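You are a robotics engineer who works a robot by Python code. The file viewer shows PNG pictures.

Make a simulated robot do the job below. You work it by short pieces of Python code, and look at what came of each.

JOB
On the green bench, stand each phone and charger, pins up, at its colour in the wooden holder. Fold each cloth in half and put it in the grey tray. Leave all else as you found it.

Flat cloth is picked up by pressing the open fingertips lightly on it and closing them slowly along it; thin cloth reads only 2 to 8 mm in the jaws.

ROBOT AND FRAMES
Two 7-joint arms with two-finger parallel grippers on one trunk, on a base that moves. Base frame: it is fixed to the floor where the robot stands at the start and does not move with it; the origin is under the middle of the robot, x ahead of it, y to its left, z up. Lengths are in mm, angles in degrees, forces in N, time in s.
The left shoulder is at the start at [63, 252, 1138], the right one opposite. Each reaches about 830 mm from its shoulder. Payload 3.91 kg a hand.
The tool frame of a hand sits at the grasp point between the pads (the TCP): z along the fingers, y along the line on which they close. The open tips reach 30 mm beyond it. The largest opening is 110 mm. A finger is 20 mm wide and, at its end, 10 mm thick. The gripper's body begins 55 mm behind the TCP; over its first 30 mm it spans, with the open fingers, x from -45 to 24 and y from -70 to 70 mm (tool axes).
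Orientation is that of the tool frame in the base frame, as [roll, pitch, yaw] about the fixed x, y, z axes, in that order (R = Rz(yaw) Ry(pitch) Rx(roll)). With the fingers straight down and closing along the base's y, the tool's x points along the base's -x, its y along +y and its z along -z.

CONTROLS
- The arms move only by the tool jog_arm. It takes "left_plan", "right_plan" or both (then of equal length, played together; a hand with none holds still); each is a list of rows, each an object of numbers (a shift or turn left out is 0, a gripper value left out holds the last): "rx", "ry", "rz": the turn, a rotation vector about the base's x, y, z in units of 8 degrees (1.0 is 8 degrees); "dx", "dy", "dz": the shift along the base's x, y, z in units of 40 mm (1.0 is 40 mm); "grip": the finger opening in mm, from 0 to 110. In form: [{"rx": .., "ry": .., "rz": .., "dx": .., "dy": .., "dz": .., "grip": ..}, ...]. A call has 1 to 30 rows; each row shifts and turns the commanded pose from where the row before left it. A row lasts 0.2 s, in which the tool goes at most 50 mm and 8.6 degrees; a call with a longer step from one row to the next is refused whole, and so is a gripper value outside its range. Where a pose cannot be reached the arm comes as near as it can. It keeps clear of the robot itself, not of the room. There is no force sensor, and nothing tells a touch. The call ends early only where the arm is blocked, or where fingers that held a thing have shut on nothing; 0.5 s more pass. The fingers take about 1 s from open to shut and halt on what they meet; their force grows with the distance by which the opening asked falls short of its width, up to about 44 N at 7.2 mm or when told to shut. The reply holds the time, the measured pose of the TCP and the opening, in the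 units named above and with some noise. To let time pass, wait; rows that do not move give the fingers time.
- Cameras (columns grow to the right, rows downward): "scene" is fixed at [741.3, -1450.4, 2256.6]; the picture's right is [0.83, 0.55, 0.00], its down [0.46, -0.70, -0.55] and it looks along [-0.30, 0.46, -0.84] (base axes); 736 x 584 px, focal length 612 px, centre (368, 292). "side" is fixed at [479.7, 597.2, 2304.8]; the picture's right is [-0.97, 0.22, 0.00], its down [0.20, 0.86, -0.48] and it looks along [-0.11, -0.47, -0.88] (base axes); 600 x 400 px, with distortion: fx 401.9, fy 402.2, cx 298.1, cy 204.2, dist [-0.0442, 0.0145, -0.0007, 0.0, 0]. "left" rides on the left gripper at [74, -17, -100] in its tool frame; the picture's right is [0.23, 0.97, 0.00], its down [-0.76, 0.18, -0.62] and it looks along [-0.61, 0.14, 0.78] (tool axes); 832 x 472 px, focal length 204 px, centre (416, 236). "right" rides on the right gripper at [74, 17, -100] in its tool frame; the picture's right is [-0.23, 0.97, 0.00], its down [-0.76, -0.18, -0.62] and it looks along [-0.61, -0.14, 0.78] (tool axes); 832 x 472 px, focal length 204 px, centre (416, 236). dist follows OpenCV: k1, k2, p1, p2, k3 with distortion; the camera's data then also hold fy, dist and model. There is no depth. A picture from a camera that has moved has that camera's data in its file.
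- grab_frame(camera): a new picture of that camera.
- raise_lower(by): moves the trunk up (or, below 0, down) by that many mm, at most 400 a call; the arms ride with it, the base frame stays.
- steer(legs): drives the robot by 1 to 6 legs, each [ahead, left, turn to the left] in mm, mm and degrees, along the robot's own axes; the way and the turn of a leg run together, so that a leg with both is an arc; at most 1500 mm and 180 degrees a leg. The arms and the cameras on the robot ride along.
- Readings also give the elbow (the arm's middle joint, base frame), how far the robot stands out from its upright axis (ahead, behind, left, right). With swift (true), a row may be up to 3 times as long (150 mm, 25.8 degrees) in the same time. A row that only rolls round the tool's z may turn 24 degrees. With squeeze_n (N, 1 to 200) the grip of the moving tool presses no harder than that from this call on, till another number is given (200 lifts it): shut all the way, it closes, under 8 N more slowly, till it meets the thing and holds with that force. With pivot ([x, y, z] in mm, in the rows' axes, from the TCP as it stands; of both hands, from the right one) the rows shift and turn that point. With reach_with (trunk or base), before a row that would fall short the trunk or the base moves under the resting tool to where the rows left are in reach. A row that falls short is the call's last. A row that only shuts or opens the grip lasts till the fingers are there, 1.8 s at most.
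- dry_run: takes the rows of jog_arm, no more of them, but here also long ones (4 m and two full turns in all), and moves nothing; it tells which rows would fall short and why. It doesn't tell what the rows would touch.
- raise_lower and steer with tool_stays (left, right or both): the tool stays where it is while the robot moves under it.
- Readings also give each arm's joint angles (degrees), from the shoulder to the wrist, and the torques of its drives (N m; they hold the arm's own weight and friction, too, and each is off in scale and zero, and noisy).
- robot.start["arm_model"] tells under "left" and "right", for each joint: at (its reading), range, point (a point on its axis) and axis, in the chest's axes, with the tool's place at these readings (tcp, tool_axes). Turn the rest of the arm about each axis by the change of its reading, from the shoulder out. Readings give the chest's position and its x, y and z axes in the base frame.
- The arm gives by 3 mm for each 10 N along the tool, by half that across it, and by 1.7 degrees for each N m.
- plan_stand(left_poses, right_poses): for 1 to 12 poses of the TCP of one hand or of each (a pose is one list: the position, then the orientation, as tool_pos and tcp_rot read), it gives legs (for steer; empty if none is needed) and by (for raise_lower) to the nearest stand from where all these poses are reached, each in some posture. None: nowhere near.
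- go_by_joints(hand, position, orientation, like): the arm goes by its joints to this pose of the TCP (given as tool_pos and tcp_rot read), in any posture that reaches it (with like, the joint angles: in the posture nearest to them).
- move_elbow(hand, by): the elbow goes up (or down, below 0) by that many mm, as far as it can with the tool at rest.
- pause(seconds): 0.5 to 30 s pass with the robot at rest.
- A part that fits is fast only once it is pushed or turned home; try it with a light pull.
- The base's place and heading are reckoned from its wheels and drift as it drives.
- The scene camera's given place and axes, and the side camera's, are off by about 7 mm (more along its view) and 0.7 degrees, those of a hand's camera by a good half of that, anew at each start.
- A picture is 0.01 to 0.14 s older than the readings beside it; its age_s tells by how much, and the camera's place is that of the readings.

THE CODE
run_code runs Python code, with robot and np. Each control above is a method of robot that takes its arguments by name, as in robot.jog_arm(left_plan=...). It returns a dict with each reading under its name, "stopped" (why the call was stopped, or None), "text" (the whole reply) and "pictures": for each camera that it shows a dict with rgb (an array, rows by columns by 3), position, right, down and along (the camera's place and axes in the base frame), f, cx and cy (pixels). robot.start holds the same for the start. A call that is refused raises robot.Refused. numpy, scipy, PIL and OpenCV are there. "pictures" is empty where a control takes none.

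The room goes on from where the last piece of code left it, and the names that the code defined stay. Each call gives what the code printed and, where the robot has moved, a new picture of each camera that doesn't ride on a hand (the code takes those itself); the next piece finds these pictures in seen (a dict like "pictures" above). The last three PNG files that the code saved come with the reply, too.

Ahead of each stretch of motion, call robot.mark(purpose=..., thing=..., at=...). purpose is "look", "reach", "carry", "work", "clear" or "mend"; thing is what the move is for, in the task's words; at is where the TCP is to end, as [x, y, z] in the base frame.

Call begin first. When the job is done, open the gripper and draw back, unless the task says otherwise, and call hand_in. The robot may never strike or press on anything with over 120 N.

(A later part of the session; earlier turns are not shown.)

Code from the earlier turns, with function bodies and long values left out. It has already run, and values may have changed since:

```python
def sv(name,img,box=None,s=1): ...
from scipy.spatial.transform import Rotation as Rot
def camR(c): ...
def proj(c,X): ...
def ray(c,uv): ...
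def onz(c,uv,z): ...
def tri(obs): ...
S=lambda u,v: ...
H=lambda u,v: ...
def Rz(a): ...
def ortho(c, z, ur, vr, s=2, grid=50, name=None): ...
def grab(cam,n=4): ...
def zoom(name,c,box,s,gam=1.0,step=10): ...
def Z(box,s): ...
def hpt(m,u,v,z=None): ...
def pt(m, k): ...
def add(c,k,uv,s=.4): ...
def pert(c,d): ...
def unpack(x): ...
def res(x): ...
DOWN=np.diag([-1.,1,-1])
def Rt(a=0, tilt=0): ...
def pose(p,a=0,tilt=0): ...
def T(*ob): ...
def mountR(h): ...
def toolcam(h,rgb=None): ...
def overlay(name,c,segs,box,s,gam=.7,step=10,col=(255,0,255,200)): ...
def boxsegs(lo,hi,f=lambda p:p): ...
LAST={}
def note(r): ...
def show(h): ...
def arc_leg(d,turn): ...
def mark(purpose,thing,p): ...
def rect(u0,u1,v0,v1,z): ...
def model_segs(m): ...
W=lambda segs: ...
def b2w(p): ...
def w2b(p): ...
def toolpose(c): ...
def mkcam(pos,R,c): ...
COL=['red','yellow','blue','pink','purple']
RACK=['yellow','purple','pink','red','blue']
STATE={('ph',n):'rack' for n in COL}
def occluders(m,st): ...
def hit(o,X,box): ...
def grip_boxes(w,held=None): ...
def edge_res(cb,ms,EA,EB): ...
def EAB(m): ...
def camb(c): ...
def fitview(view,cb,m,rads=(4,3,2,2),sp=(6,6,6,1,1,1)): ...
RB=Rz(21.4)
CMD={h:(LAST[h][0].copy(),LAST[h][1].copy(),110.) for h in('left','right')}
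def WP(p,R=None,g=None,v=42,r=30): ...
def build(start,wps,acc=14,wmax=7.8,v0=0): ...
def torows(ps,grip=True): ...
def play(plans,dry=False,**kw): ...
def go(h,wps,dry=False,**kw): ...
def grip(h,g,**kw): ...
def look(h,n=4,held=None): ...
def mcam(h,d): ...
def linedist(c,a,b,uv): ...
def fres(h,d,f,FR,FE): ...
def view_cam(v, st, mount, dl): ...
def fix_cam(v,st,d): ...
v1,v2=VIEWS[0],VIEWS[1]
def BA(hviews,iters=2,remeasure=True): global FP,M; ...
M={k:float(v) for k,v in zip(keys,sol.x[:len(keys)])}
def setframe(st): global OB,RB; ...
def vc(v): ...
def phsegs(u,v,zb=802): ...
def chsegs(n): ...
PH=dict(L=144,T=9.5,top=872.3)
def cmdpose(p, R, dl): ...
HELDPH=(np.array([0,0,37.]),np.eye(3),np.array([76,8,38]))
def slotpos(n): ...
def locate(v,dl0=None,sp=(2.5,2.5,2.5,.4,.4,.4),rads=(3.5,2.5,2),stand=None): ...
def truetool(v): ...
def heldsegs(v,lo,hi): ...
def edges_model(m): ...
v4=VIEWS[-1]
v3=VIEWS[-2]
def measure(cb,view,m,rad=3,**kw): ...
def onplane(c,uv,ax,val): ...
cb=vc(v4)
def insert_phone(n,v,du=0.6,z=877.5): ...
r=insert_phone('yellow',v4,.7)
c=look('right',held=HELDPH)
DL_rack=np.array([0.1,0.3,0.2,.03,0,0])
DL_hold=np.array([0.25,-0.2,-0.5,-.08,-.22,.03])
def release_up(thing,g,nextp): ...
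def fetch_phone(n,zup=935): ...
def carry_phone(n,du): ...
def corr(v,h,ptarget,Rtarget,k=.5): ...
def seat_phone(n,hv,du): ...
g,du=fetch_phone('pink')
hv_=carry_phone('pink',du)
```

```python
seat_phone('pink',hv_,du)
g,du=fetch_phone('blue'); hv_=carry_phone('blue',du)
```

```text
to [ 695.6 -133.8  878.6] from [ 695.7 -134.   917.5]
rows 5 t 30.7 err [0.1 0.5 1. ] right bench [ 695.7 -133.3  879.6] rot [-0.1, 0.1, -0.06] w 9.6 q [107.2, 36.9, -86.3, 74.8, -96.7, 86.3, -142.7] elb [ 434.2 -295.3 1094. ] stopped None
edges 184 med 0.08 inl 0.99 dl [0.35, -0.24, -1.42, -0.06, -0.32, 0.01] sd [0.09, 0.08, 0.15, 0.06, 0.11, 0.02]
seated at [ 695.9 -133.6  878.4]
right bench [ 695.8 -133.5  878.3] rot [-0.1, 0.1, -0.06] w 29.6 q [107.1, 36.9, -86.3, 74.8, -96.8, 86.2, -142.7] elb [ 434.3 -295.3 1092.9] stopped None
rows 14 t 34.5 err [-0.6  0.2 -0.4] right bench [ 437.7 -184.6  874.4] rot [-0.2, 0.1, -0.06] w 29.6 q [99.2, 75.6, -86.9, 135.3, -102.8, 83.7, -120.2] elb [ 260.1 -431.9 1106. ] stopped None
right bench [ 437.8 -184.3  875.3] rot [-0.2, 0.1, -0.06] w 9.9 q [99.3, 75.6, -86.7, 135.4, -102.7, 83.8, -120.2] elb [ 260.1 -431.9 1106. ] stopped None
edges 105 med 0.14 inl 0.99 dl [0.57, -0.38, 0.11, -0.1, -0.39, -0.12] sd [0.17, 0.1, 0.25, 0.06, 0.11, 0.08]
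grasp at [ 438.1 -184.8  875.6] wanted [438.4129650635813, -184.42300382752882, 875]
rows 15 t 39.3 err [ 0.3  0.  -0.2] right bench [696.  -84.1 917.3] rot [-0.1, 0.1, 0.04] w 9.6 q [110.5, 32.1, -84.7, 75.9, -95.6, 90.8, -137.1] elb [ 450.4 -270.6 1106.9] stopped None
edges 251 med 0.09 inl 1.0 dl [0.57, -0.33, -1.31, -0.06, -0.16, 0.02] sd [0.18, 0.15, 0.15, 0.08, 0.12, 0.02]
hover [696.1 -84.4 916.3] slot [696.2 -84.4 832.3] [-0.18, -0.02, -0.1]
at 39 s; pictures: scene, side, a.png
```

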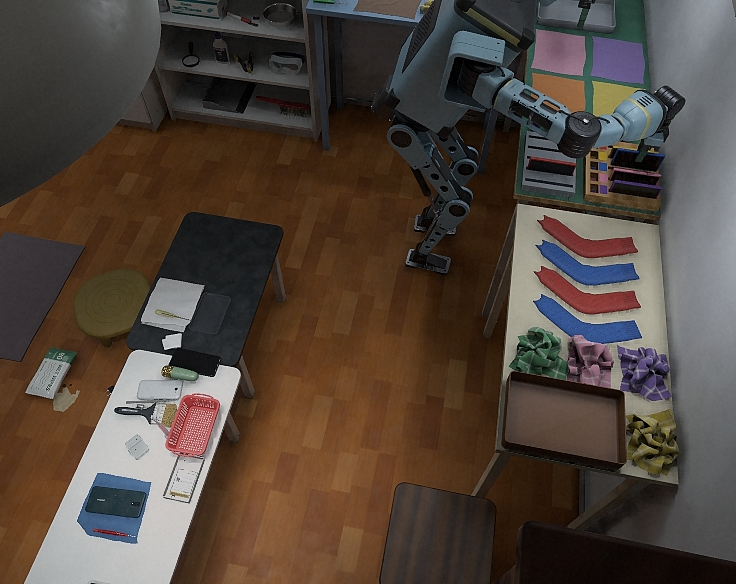

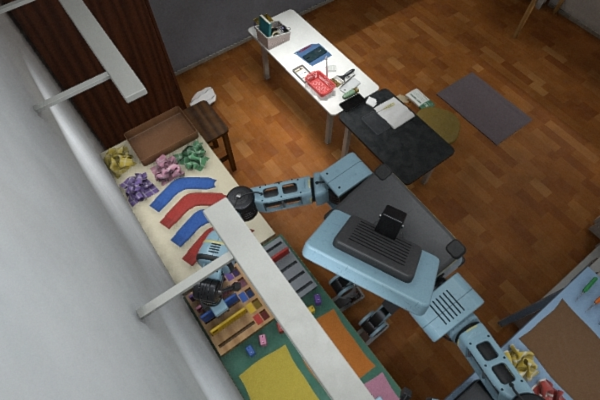

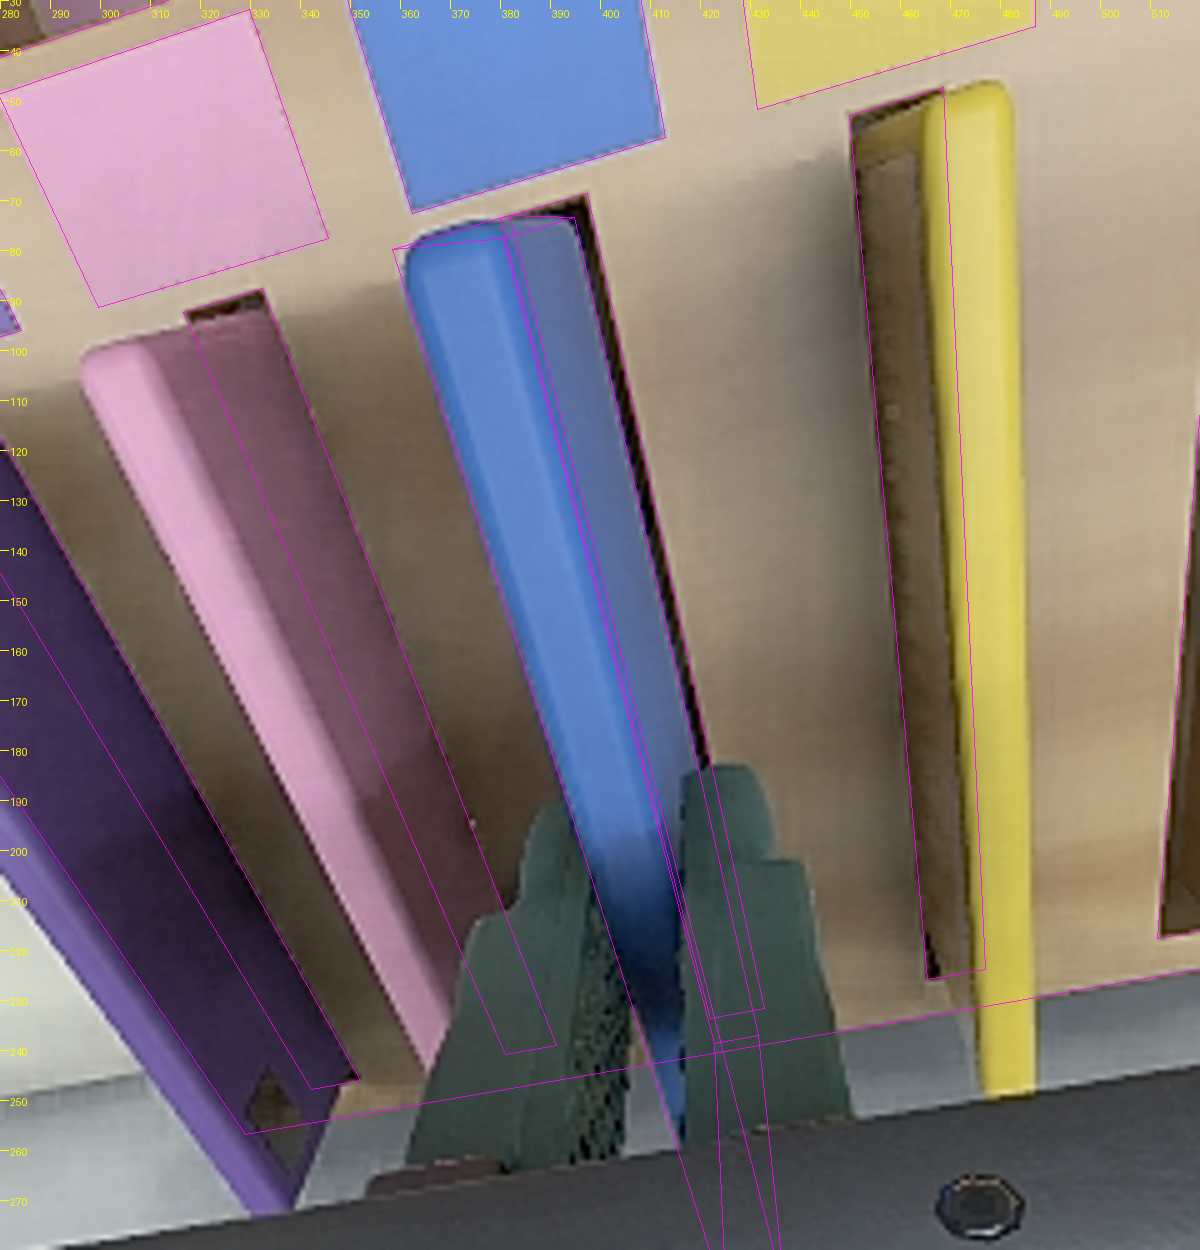

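```python
seat_phone('blue',hv_,du-.3)
g,du=fetch_phone('red'); hv_=carry_phone('red',du)
sv('r.png',hv_['rgb'],None,2)
```

```text
to [695.8 -84.1 879.5] from [695.7 -84.2 917.5]
rows 5 t 40.6 err [-0.3 -0.1  0.4] right bench [695.4 -84.1 879.9] rot [-0.1, 0.1, 0.04] w 9.6 q [107.2, 31.6, -85.8, 74.8, -97.7, 87.2, -137.6] elb [ 449.1 -267.9 1089.9] stopped None
edges 239 med 0.12 inl 1.0 dl [0.8, -0.25, -1.36, -0.07, -0.17, 0.04] sd [0.09, 0.09, 0.14, 0.06, 0.11, 0.02]
seated at [696.  -84.1 878.7]
right bench [695.5 -84.4 880. ] rot [0.4, 0.2, -0.06] w 29.6 q [107.1, 31.8, -85.6, 74.7, -97.4, 87.0, -137.8] elb [ 448.8 -269.1 1088.9] stopped None
rows 14 t 44.4 err [-0.1  0.2 -0.4] right bench [ 438.2 -134.6  874.4] rot [-0.2, -0.1, 0.04] w 29.6 q [100.9, 66.6, -88.5, 136.9, -104.0, 85.9, -109.9] elb [ 306.6 -411.6 1095.1] stopped None
right bench [ 438.3 -134.1  875.3] rot [-0.2, -0.1, -0.06] w 9.9 q [100.9, 66.6, -88.4, 136.9, -103.9, 86.0, -109.9] elb [ 306.6 -411.6 1095.1] stopped None
edges 132 med 0.2 inl 0.99 dl [0.53, -0.19, -0.12, 0.05, -0.29, -0.05] sd [0.14, 0.11, 0.13, 0.06, 0.11, 0.05]
grasp at [ 438.6 -134.7  875.4] wanted [438.4129650635813, -134.45291035410327, 875]
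rows 15 t 49.3 err [-0.4  0.6 -0.7] right bench [695.6  16.2 916.8] rot [-0.2, 0.4, 0.04] w 9.6 q [110.8, 19.1, -85.6, 70.2, -95.8, 90.8, -129.8] elb [ 477.1 -200.5 1108. ] stopped None
edges 298 med 0.08 inl 1.0 dl [1.06, -0.41, -1.69, -0.04, 0.32, 0.02] sd [0.23, 0.09, 0.37, 0.06, 0.16, 0.02]
hover [696.7  15.8 915.6] slot [696.1  15.4 832.3] [-0.21, 0.68, -0.08]
at 49 s; pictures: scene, side, a.png, r.png
```

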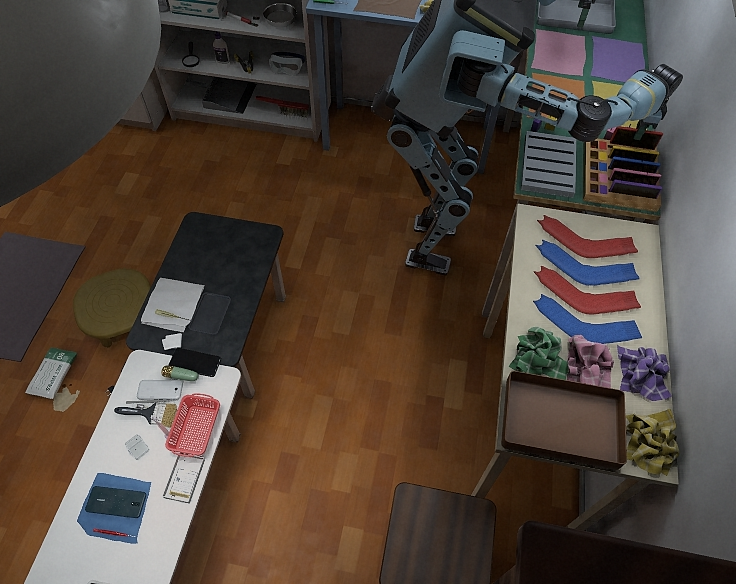

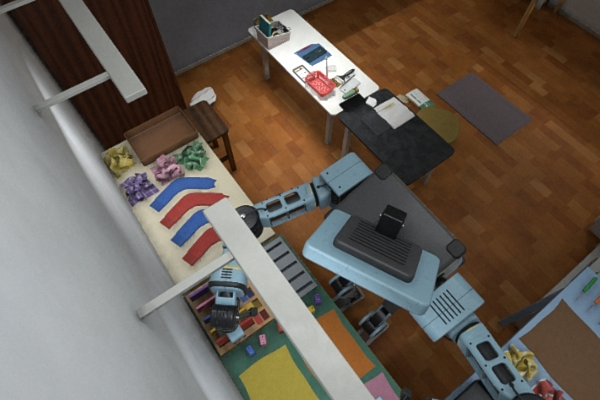

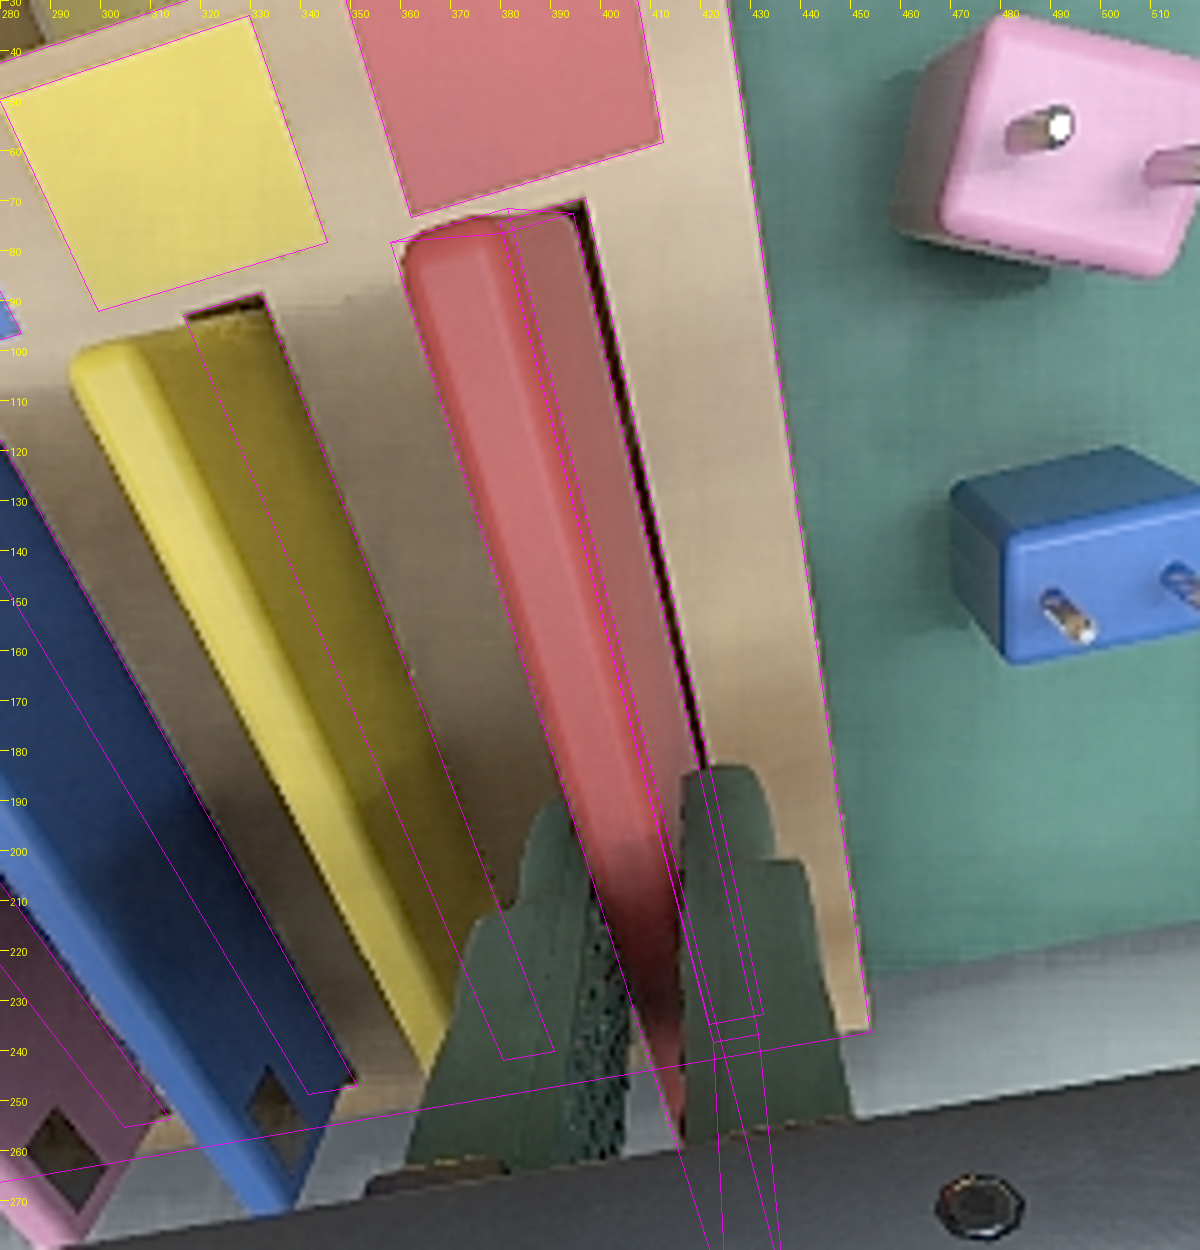

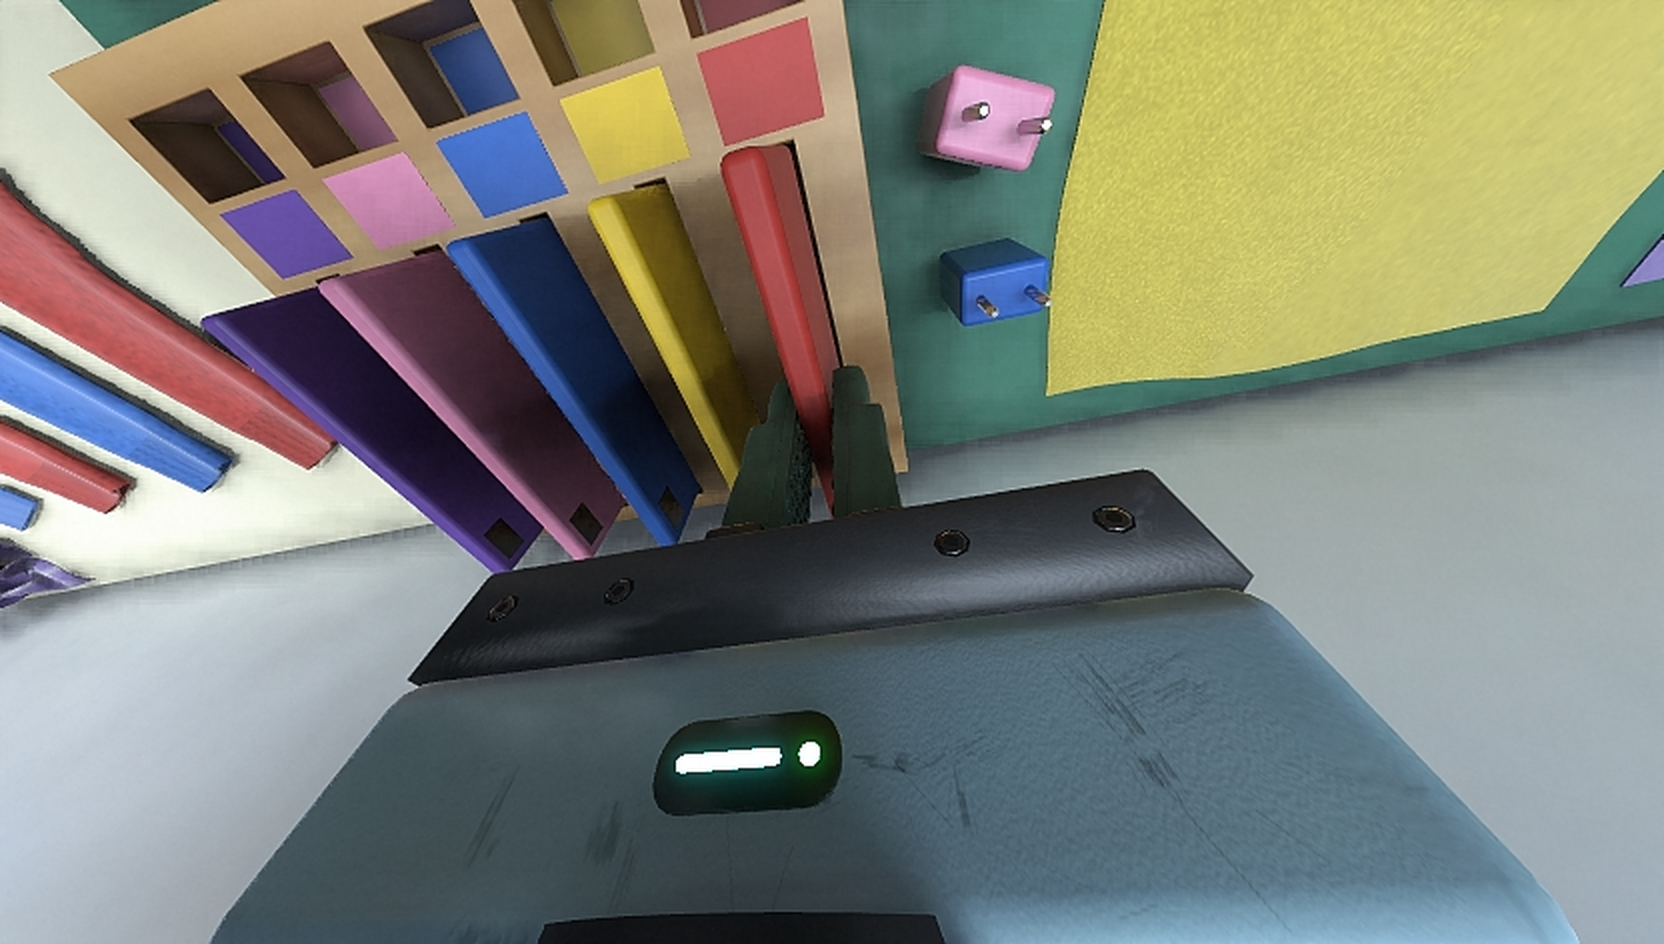

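```python
hv_=look('right',3,held=HELDPH); locate(hv_,DL_hold); p,R=truetool(hv_); print(p,np.round(Rot.from_matrix(R@DOWN.T).as_euler('xyz',degrees=True),2).tolist())
vred=hv_
if abs(hv_['dl'][4])<.45:
    seat_phone('red',hv_,du)
    c=look('right',3); locate(c,hv_['dl']); vred2=c
    overlay('a.png',vc(vred),sum([chsegs(n) for n in('pink','blue')],[]),(450,20,550,180),8,step=5)
    sv('r.png',c['rgb'],None,2)
```

```text
edges 298 med 0.08 inl 1.0 dl [1.06, -0.41, -1.68, -0.04, 0.32, 0.02] sd [0.23, 0.09, 0.37, 0.06, 0.16, 0.02]
[696.7  15.8 915.6] [-0.21, 0.68, -0.08]
to [695.5  15.5 880.1] from [696.1  15.6 917.5]
rows 5 t 50.5 err [0.1 0.1 0.2] right bench [695.6  15.6 880.3] rot [-0.0, -0.4, 0.04] w 9.6 q [107.7, 19.2, -87.0, 70.1, -98.3, 87.0, -129.8] elb [ 474.9 -200.7 1088.9] stopped None
edges 319 med 0.11 inl 1.0 dl [0.73, -0.25, -0.93, -0.02, 0.37, 0.03] sd [0.09, 0.06, 0.26, 0.04, 0.11, 0.02]
seated at [696.   15.5 879.5]
right bench [695.5  15.6 880.5] rot [-0.0, -0.4, 0.04] w 29.6 q [107.7, 19.2, -87.0, 70.1, -98.2, 87.0, -129.8] elb [ 475.  -200.7 1090.2] stopped None
edges 307 med 0.12 inl 1.0 dl [0.7, -0.18, -2.37, -0.01, 0.41, 0.04] sd [0.09, 0.06, 0.26, 0.04, 0.11, 0.02]
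at 51 s; pictures: scene, side, a.png, r.png
```

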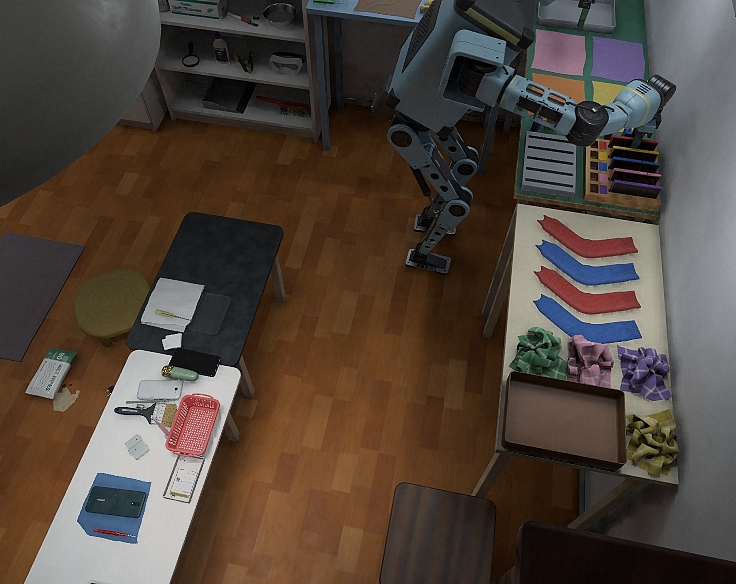

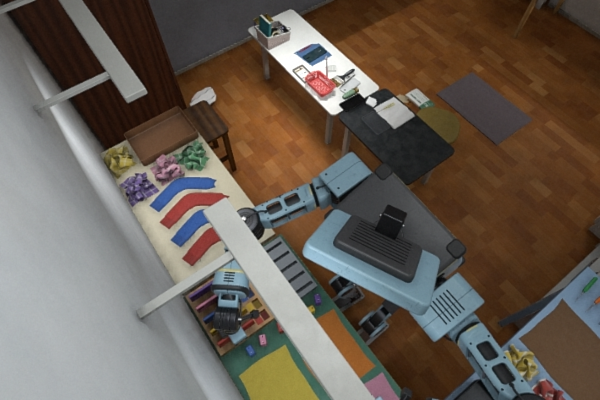

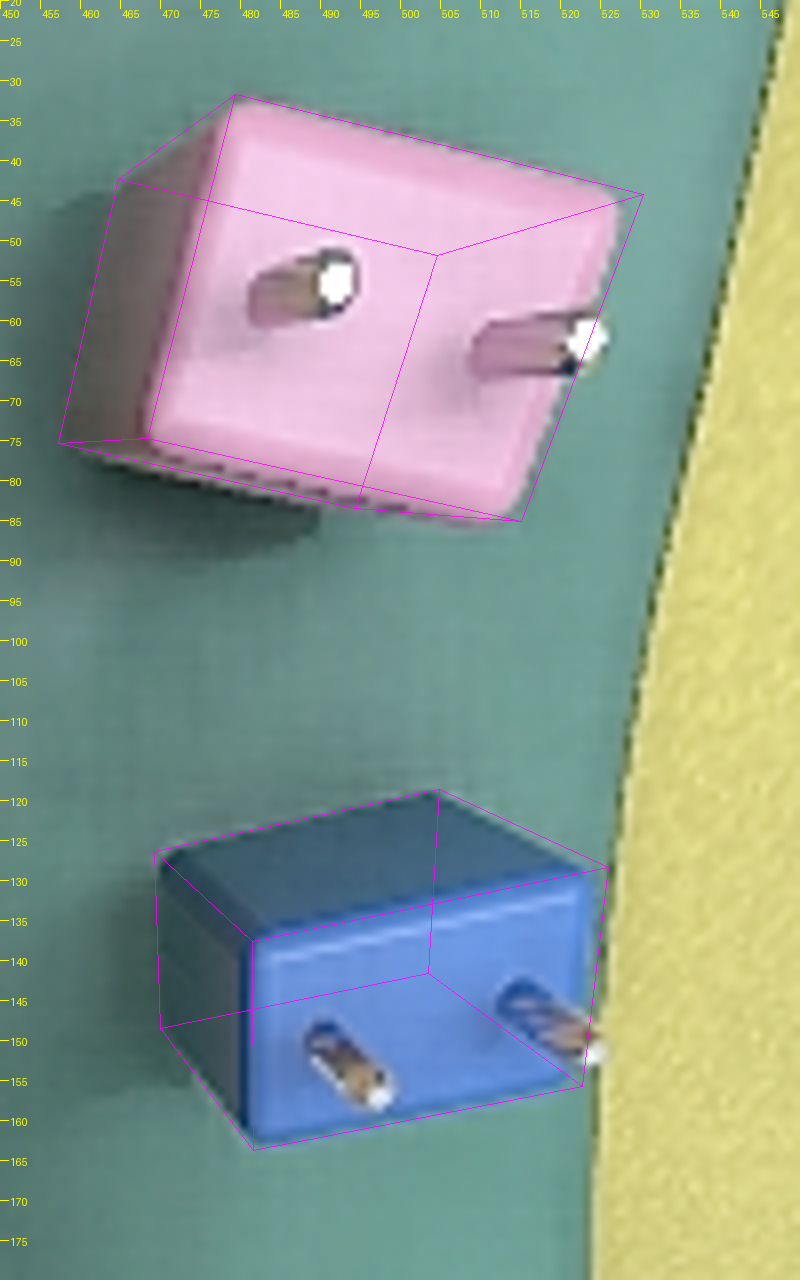

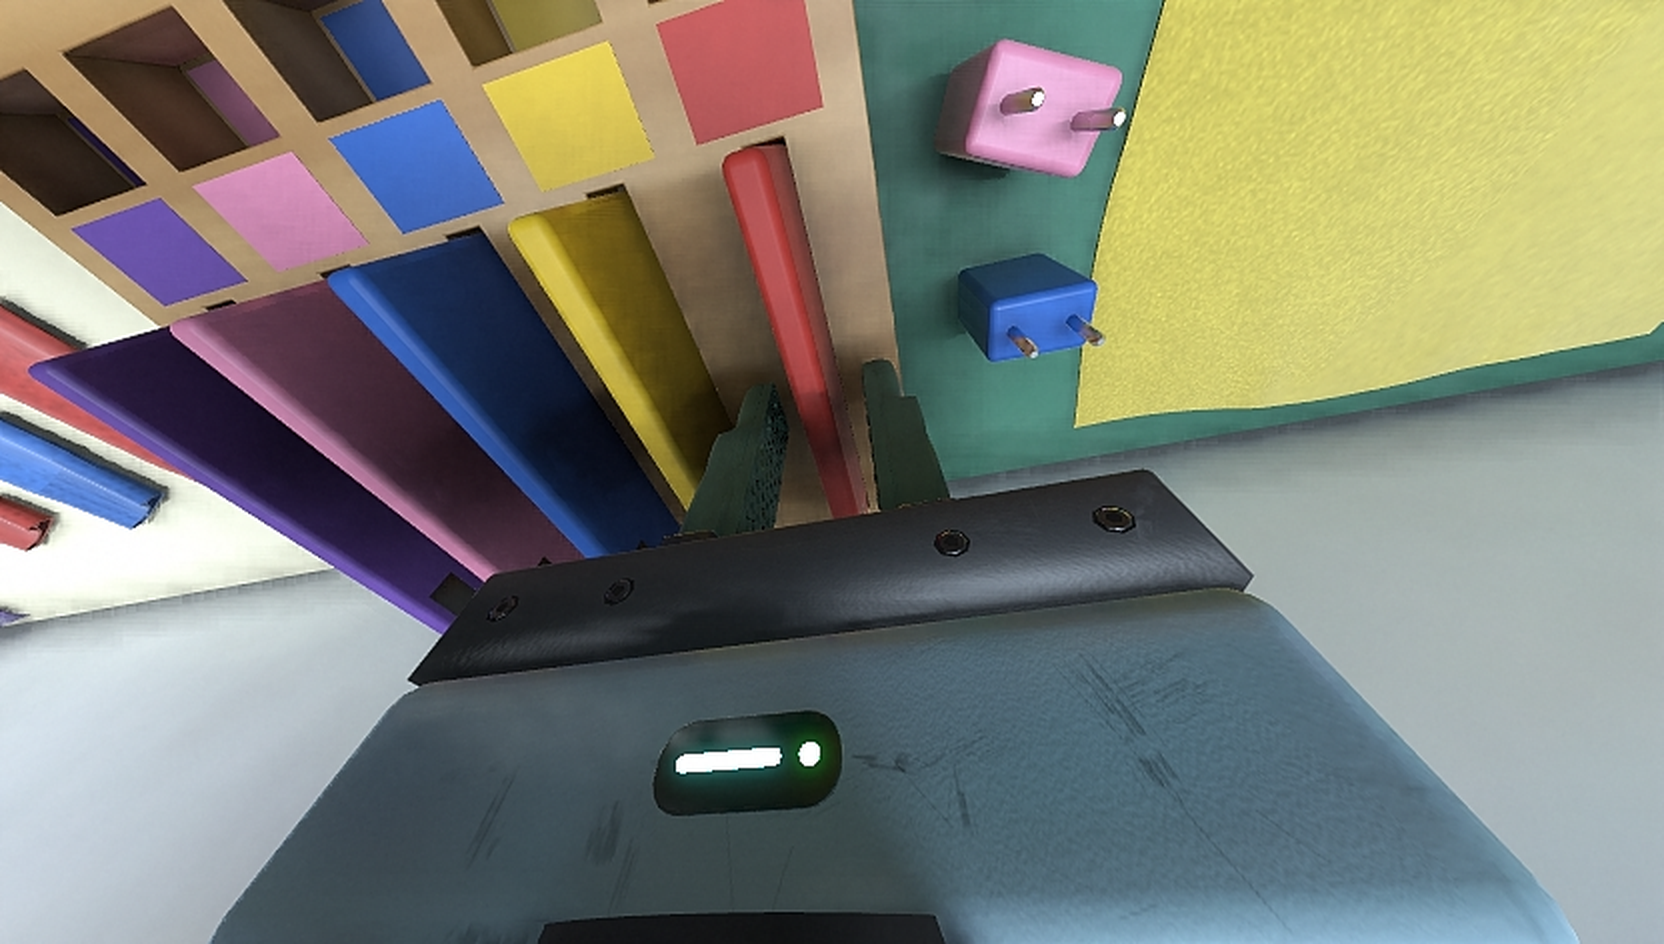

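```python
A5=Z((450,20),8); cb=vc(vred)
CP={}
for n,t,b in [('pink',[(335,283),(585,340)],[(265,302),(487,356)]),('blue',[(379,1095),(594,1052)],[(321,1037),(515,997)])]:
    T_=np.array([onz(cb,A5(*p),M['pinz1']) for p in t]); B_=np.array([onz(cb,A5(*p),M['pinz0']) for p in b])
    d=(T_[1]-T_[0])+(B_[1]-B_[0]); print(n,T_.mean(0),B_.mean(0),np.degrees(np.arctan2(-d[0],d[1])),'model',M[n+'_u'],M[n+'_v'],M[n+'_a'])
for n in COL: CP[n]=[M[n+'_u'],M[n+'_v'],M[n+'_a']]
print(STATE); show('right'); print(w2b(CMD['right'][0]),CMD['right'][2])
CH=dict(a=20.5,b=32.5)
overlay('a.png',vc(v3),sum([chsegs(n) for n in('purple','yellow')],[]),(450,45,590,210),7,step=5)
overlay('b.png',vc(v1),sum([chsegs(n) for n in COL],[]),(355,55,455,265),6,step=5)
```

```text
pink [632.6  86.8 864.5] [632.6  86.4 846.7] -22.357101353921994 model 632.2350599702531 87.14607527980061 -22.26019324069114
blue [687.5  91.6 864.5] [687.1  91.3 846.7] -1.0559412438617481 model 687.0785950727851 91.7408485278438 -1.3772767264019197
{('ph', 'red'): 'holder', ('ph', 'yellow'): 'holder', ('ph', 'blue'): 'holder', ('ph', 'pink'): 'holder', ('ph', 'purple'): 'holder', ('ch', 'red'): 'table', ('ch', 'yellow'): 'table', ('ch', 'blue'): 'table', ('ch', 'pink'): 'table', ('ch', 'purple'): 'table'}
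right bench [695.5  15.6 880.5] rot [-0.0, -0.4, 0.04] w 29.6 q [107.7, 19.2, -87.0, 70.1, -98.2, 87.0, -129.8] elb [ 475.  -200.7 1090.2] stopped None
[695.5  15.5 880.1] 30.0
at 51 s; pictures: a.png, b.png
```

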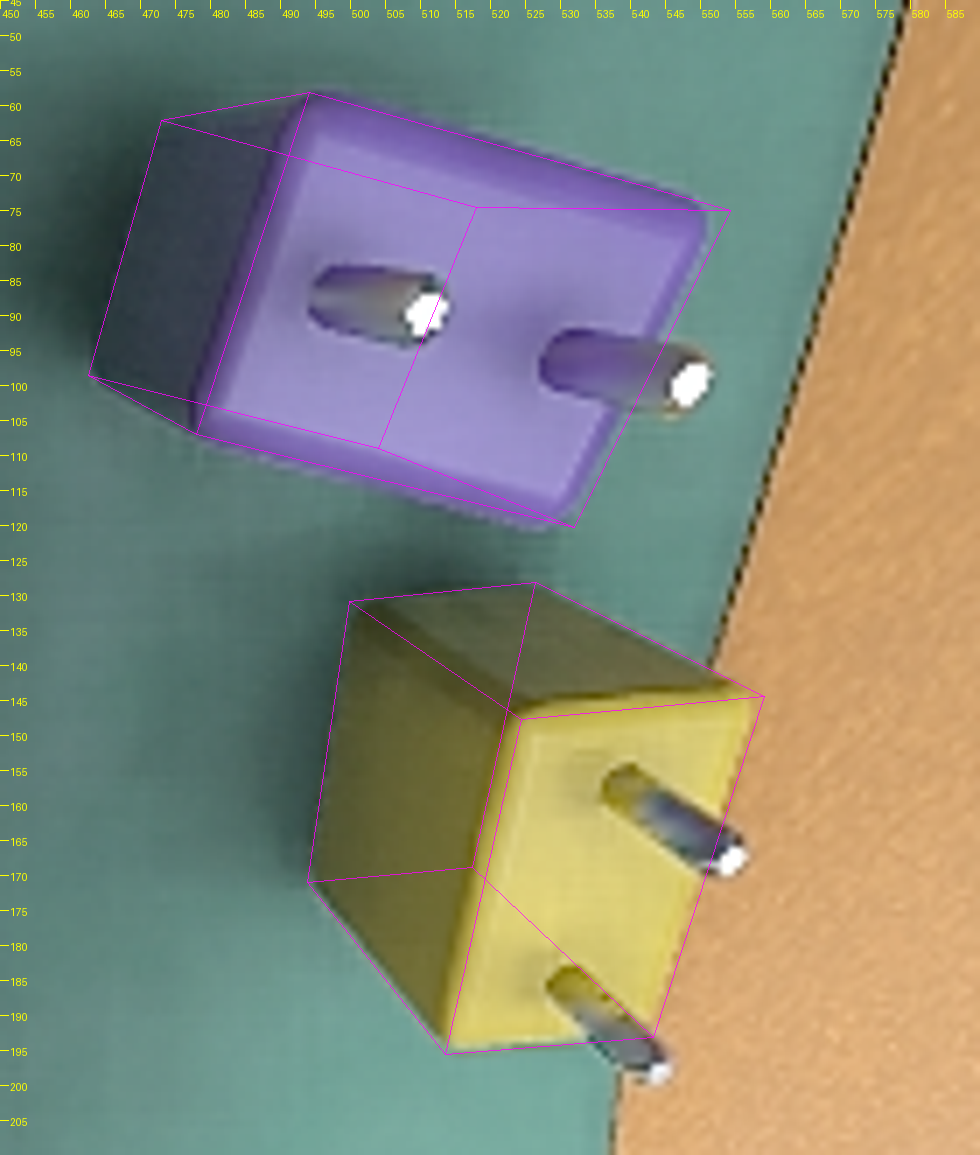

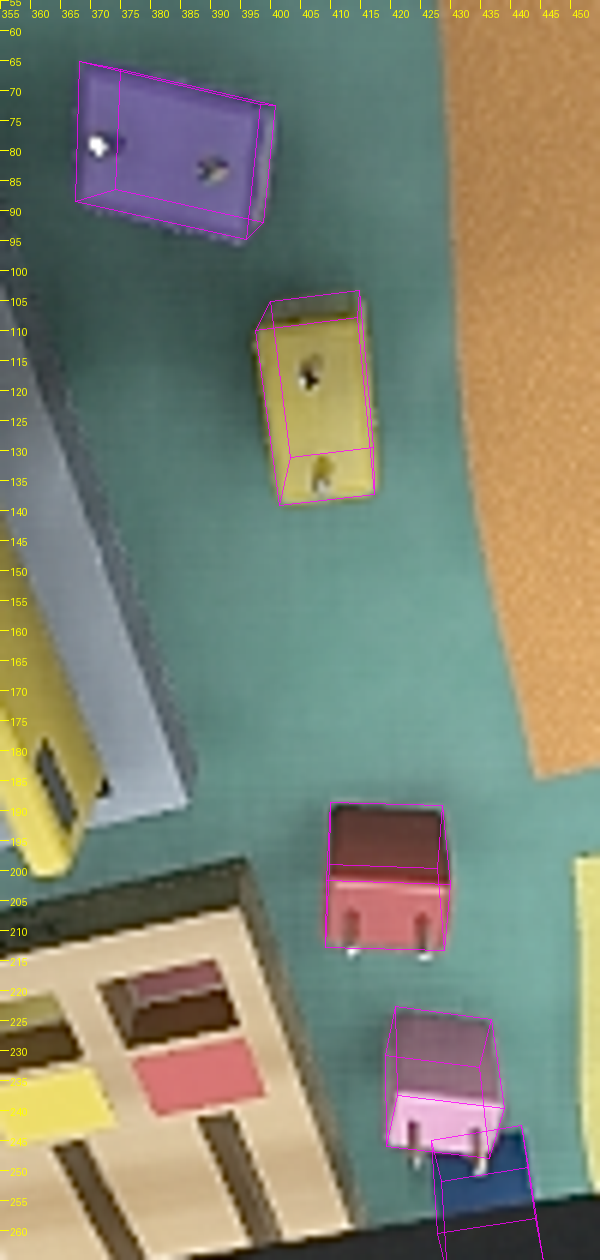

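```python
CP['blue']=[687.3,91.5,-1.2]; CP['pink']=[632.5,86.8,-22.3]
HELDCH=(np.array([0,0,30.]),np.eye(3),np.array([14,19,36]))
def pockpos(n): return hpt(M,(M['pu0']+M['pu1'])/2,M['hv']+M['hp']*COL.index(n))
def dl_at(u): 
    t=np.clip((u-438)/(696-438),0,1); return (1-t)*np.array([.25,.2,0,0,-.1,-.03])+t*np.array([.55,-.3,-1.1,-.06,-.1,.02])
ZG=861.
def fetch_ch(n,zup=935,g=48):
    u,v,a=CP[n]; p,R=cmdpose([u,v,ZG],Rt(a),dl_at(u)); p0=w2b(CMD['right'][0]); g0=CMD['right'][2]
    wps=[WP([p0[0],p0[1],zup],g=g0,r=20),WP([p[0],p[1],zup-8],R,g=g,r=20),WP([p[0],p[1],888],r=0,v=28),WP(p,R,v=18)]
    t=go('right',wps,dry=True); assert t.startswith('every'),t
    mark('reach',n+' charger',p); r=go('right',wps); assert not r['stopped']
    grip('right',0,squeeze_n=18); STATE[('ch',n)]='hand'
    assert 29<LAST['right'][2]<35
def carry_ch(n,zc=950):
    sp=pockpos(n); p0=w2b(CMD['right'][0]); p,R=cmdpose([sp[0],sp[1],904],Rt(),dl_at(sp[0]))
    wps=[WP([p0[0],p0[1],905],v=30,r=0),WP([p0[0],p0[1],zc],r=26),WP([p[0],p[1],zc],R,r=24),WP(p,R,v=26)]
    t=go('right',wps,dry=True); assert t.startswith('every'),t
    mark('carry',n+' charger',p); r=go('right',wps); assert not r['stopped']
    c=look('right',4,held=HELDCH); locate(c,dl_at(sp[0])); p,R=truetool(c); print('hover',p,'pocket',sp,np.round(Rot.from_matrix(R@DOWN.T).as_euler('xyz',degrees=True),2).tolist())
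    overlay('a.png',vc(c),model_segs(M)+heldsegs(c,[-10.5,-16.25,ZG-846.7],[10.5,16.25,ZG-800.1]),(345,135,475,275),9,.6,5)
    return c
fetch_ch('blue'); hv_=carry_ch('blue')
```

```text
rows 10 t 53.6 err [-0.4  0.3  0.3] right bench [686.3  92.  862.4] rot [-0.1, 0.0, -0.96] w 47.6 q [106.4, 8.4, -88.1, 63.2, -99.3, 85.9, -124.7] elb [ 484.2 -138.7 1080.1] stopped None
right bench [686.4  92.  862.5] rot [-0.1, 0.0, -1.06] w 33.1 q [106.4, 8.4, -88.1, 63.2, -99.3, 85.9, -124.6] elb [ 484.2 -138.7 1080.1] stopped None
rows 13 t 57.7 err [-0.2  0.1 -0.2] right bench [578.2 -84.3 904.4] rot [-0.1, 0.2, 0.04] w 33.1 q [107.8, 46.1, -85.9, 107.8, -96.5, 89.8, -119.2] elb [ 403.5 -338.  1099.9] stopped None
edges 189 med 0.19 inl 0.95 dl [0.83, -0.18, -0.2, -0.01, 0.05, 0.01] sd [0.14, 0.16, 0.1, 0.07, 0.09, 0.04]
hover [578.8 -84.6 904.7] pocket [578.8 -84.4 832.3] [-0.1, 0.23, -0.02]
at 58 s; pictures: scene, side, a.png
```

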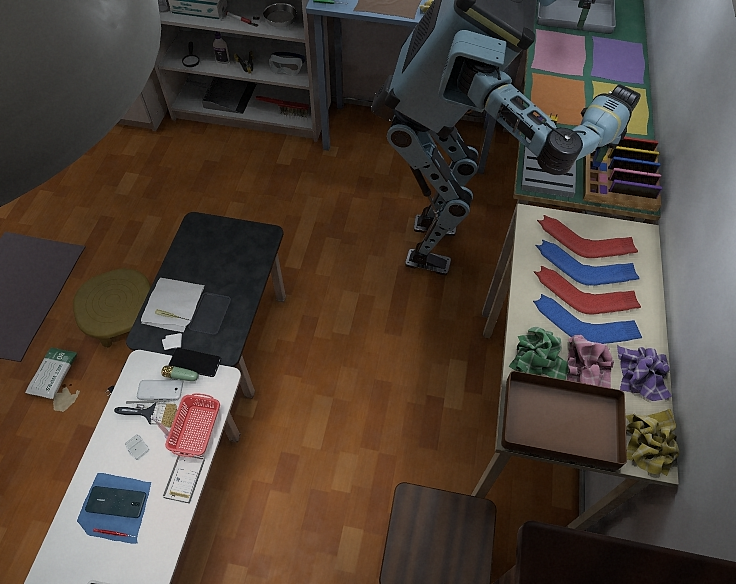

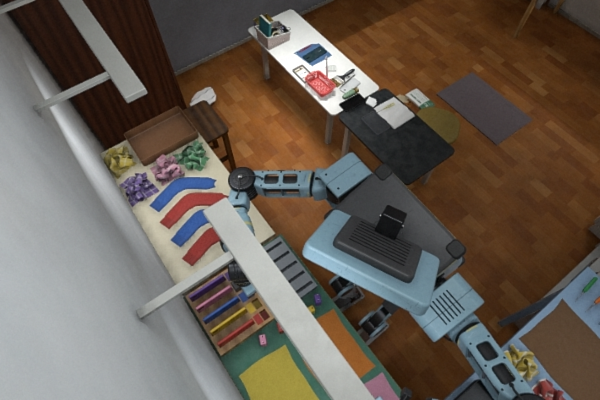

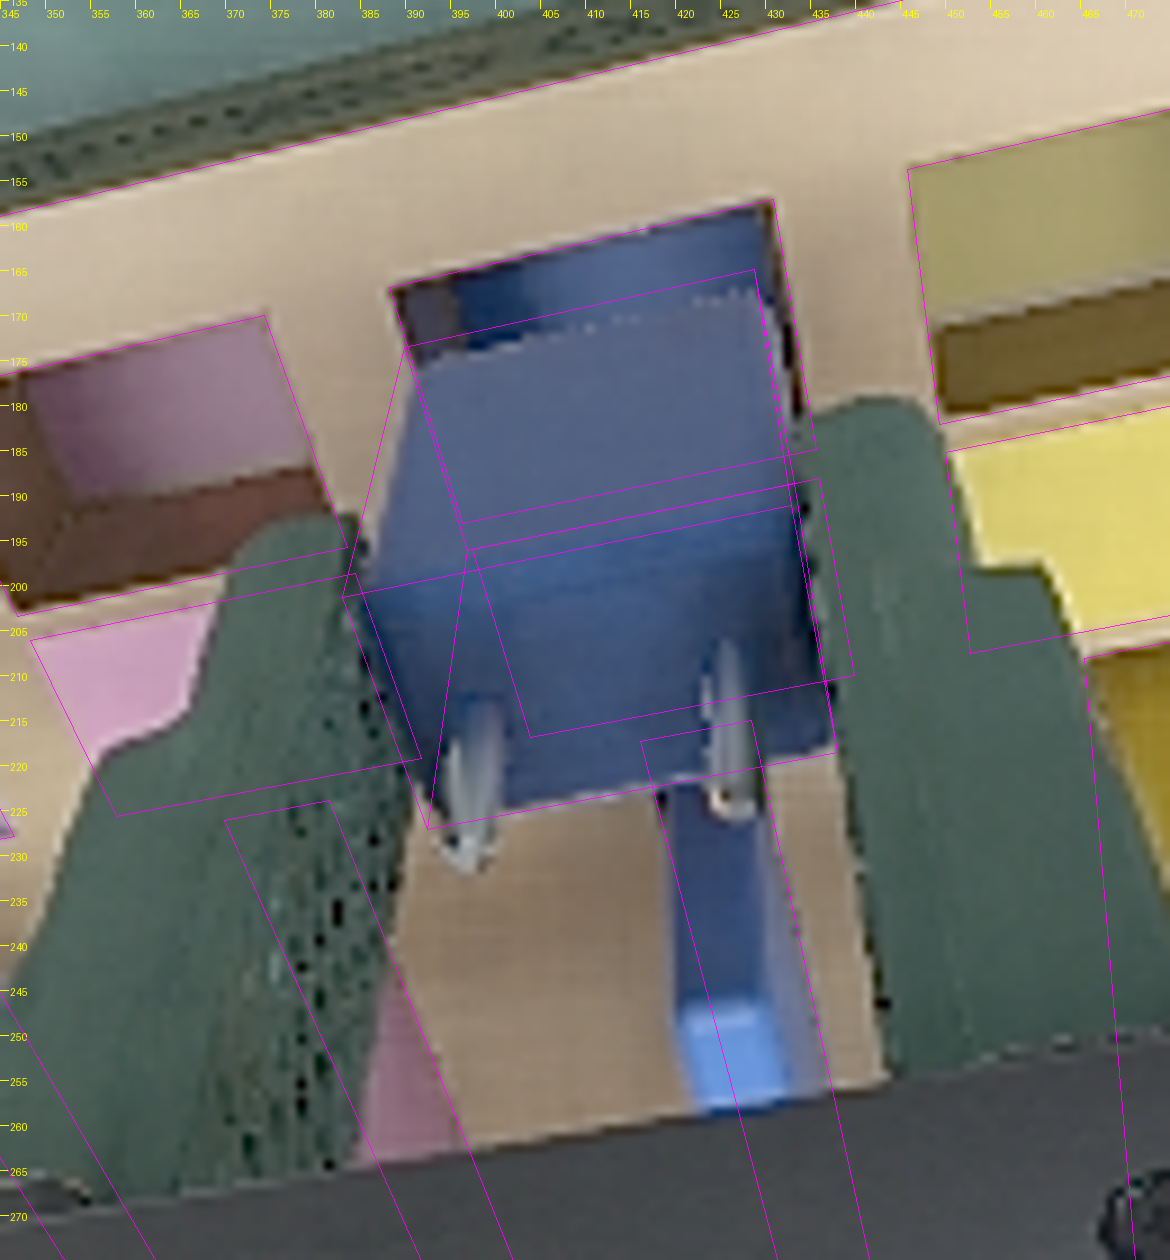

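```python
def insert_ch(n,v,du=0.4,z=868.5):
    sp=pockpos(n); p,R=corr(v,'right',[sp[0]-du,sp[1],z],Rz(M['hth'])@DOWN)
    mark('carry',n+' charger',p)
    r=go('right',[WP([p[0],p[1],898],R,v=8,r=2),WP([p[0],p[1],886],R,v=9,r=0),WP(p,R,v=13)])
    c=look('right',3,held=HELDCH); locate(c,v['dl']); q=truetool(c)[0]; print('seated at',q)
    overlay('b.png',vc(c),model_segs(M)+heldsegs(c,[-10.5,-16.25,ZG-846.7],[10.5,16.25,36]),(345,135,475,275),7,.6,5)
    return q[2]<871.5 and not r['stopped']
ok=insert_ch('blue',hv_); print(ok)
```

```text
rows 4 t 58.8 err [-0.1 -0.2  1.6] right bench [577.7 -84.5 870.2] rot [-0.1, -0.3, 0.04] w 33.1 q [104.4, 45.8, -87.5, 107.0, -100.4, 86.4, -119.4] elb [ 400.5 -336.7 1083.8] stopped None
edges 188 med 0.2 inl 0.93 dl [0.58, -0.27, -0.7, 0.06, -0.02, 0.02] sd [0.08, 0.1, 0.07, 0.06, 0.08, 0.04]
seated at [578.1 -84.6 869.7]
True
at 59 s; pictures: scene, side, b.png
```

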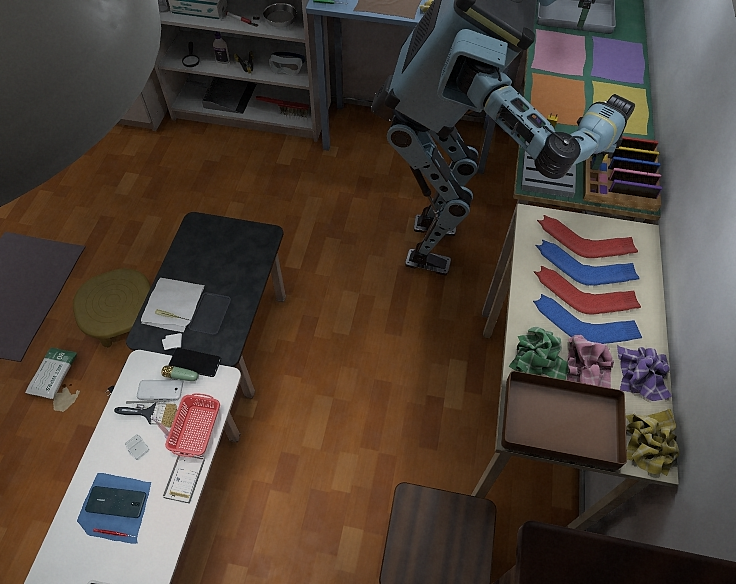

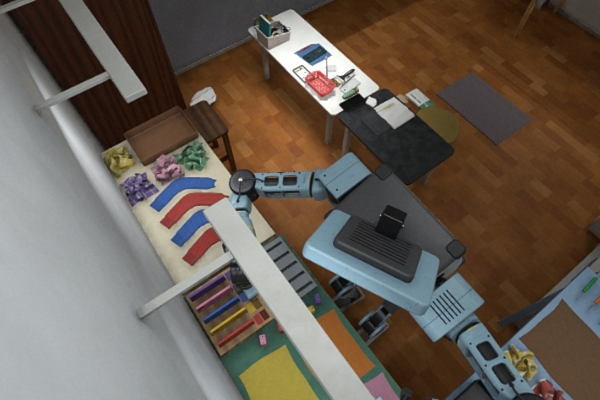

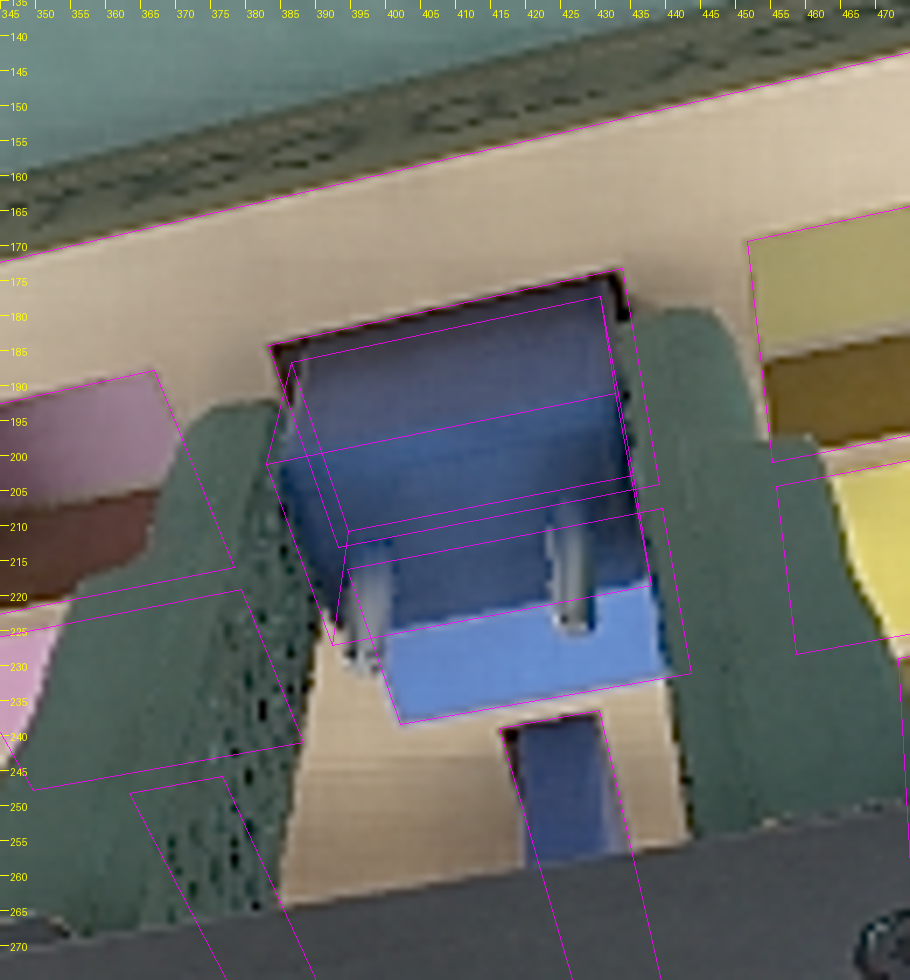

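```python
release_up('blue charger',37.5,None); STATE[('ch','blue')]='holder'
fetch_ch('pink'); hv_=carry_ch('pink')
```

```text
right bench [577.8 -84.5 868.9] rot [-0.1, -0.2, 0.04] w 39.1 q [104.3, 45.8, -87.5, 107.0, -100.5, 86.4, -119.4] elb [ 401.2 -336.1 1084.1] stopped None
rows 13 t 62.5 err [-0.   0.1  0.4] right bench [632.   87.  862.2] rot [-0.3, 0.2, -21.96] w 48.1 q [104.9, 15.2, -88.0, 80.9, -100.8, 87.4, -93.0] elb [ 477.4 -178.  1073.1] stopped None
right bench [632.1  86.9 861.9] rot [-0.3, 0.2, -21.96] w 33.1 q [104.9, 15.2, -88.0, 80.9, -100.8, 87.4, -93.0] elb [ 477.4 -178.  1073.1] stopped None
rows 13 t 66.7 err [0.  0.  0.3] right bench [ 578.4 -134.3  904.9] rot [0.0, 0.1, 0.24] w 33.1 q [106.2, 52.9, -83.9, 108.0, -96.6, 89.7, -126.1] elb [ 374.  -366.2 1099.9] stopped None
edges 165 med 0.18 inl 0.93 dl [1.06, -0.01, -0.64, -0.05, 0.1, 0.01] sd [0.19, 0.17, 0.18, 0.09, 0.12, 0.04]
hover [ 579.2 -134.4  904.4] pocket [ 578.8 -134.3  832.3] [0.01, 0.14, 0.12]
at 67 s; pictures: scene, side, a.png
```

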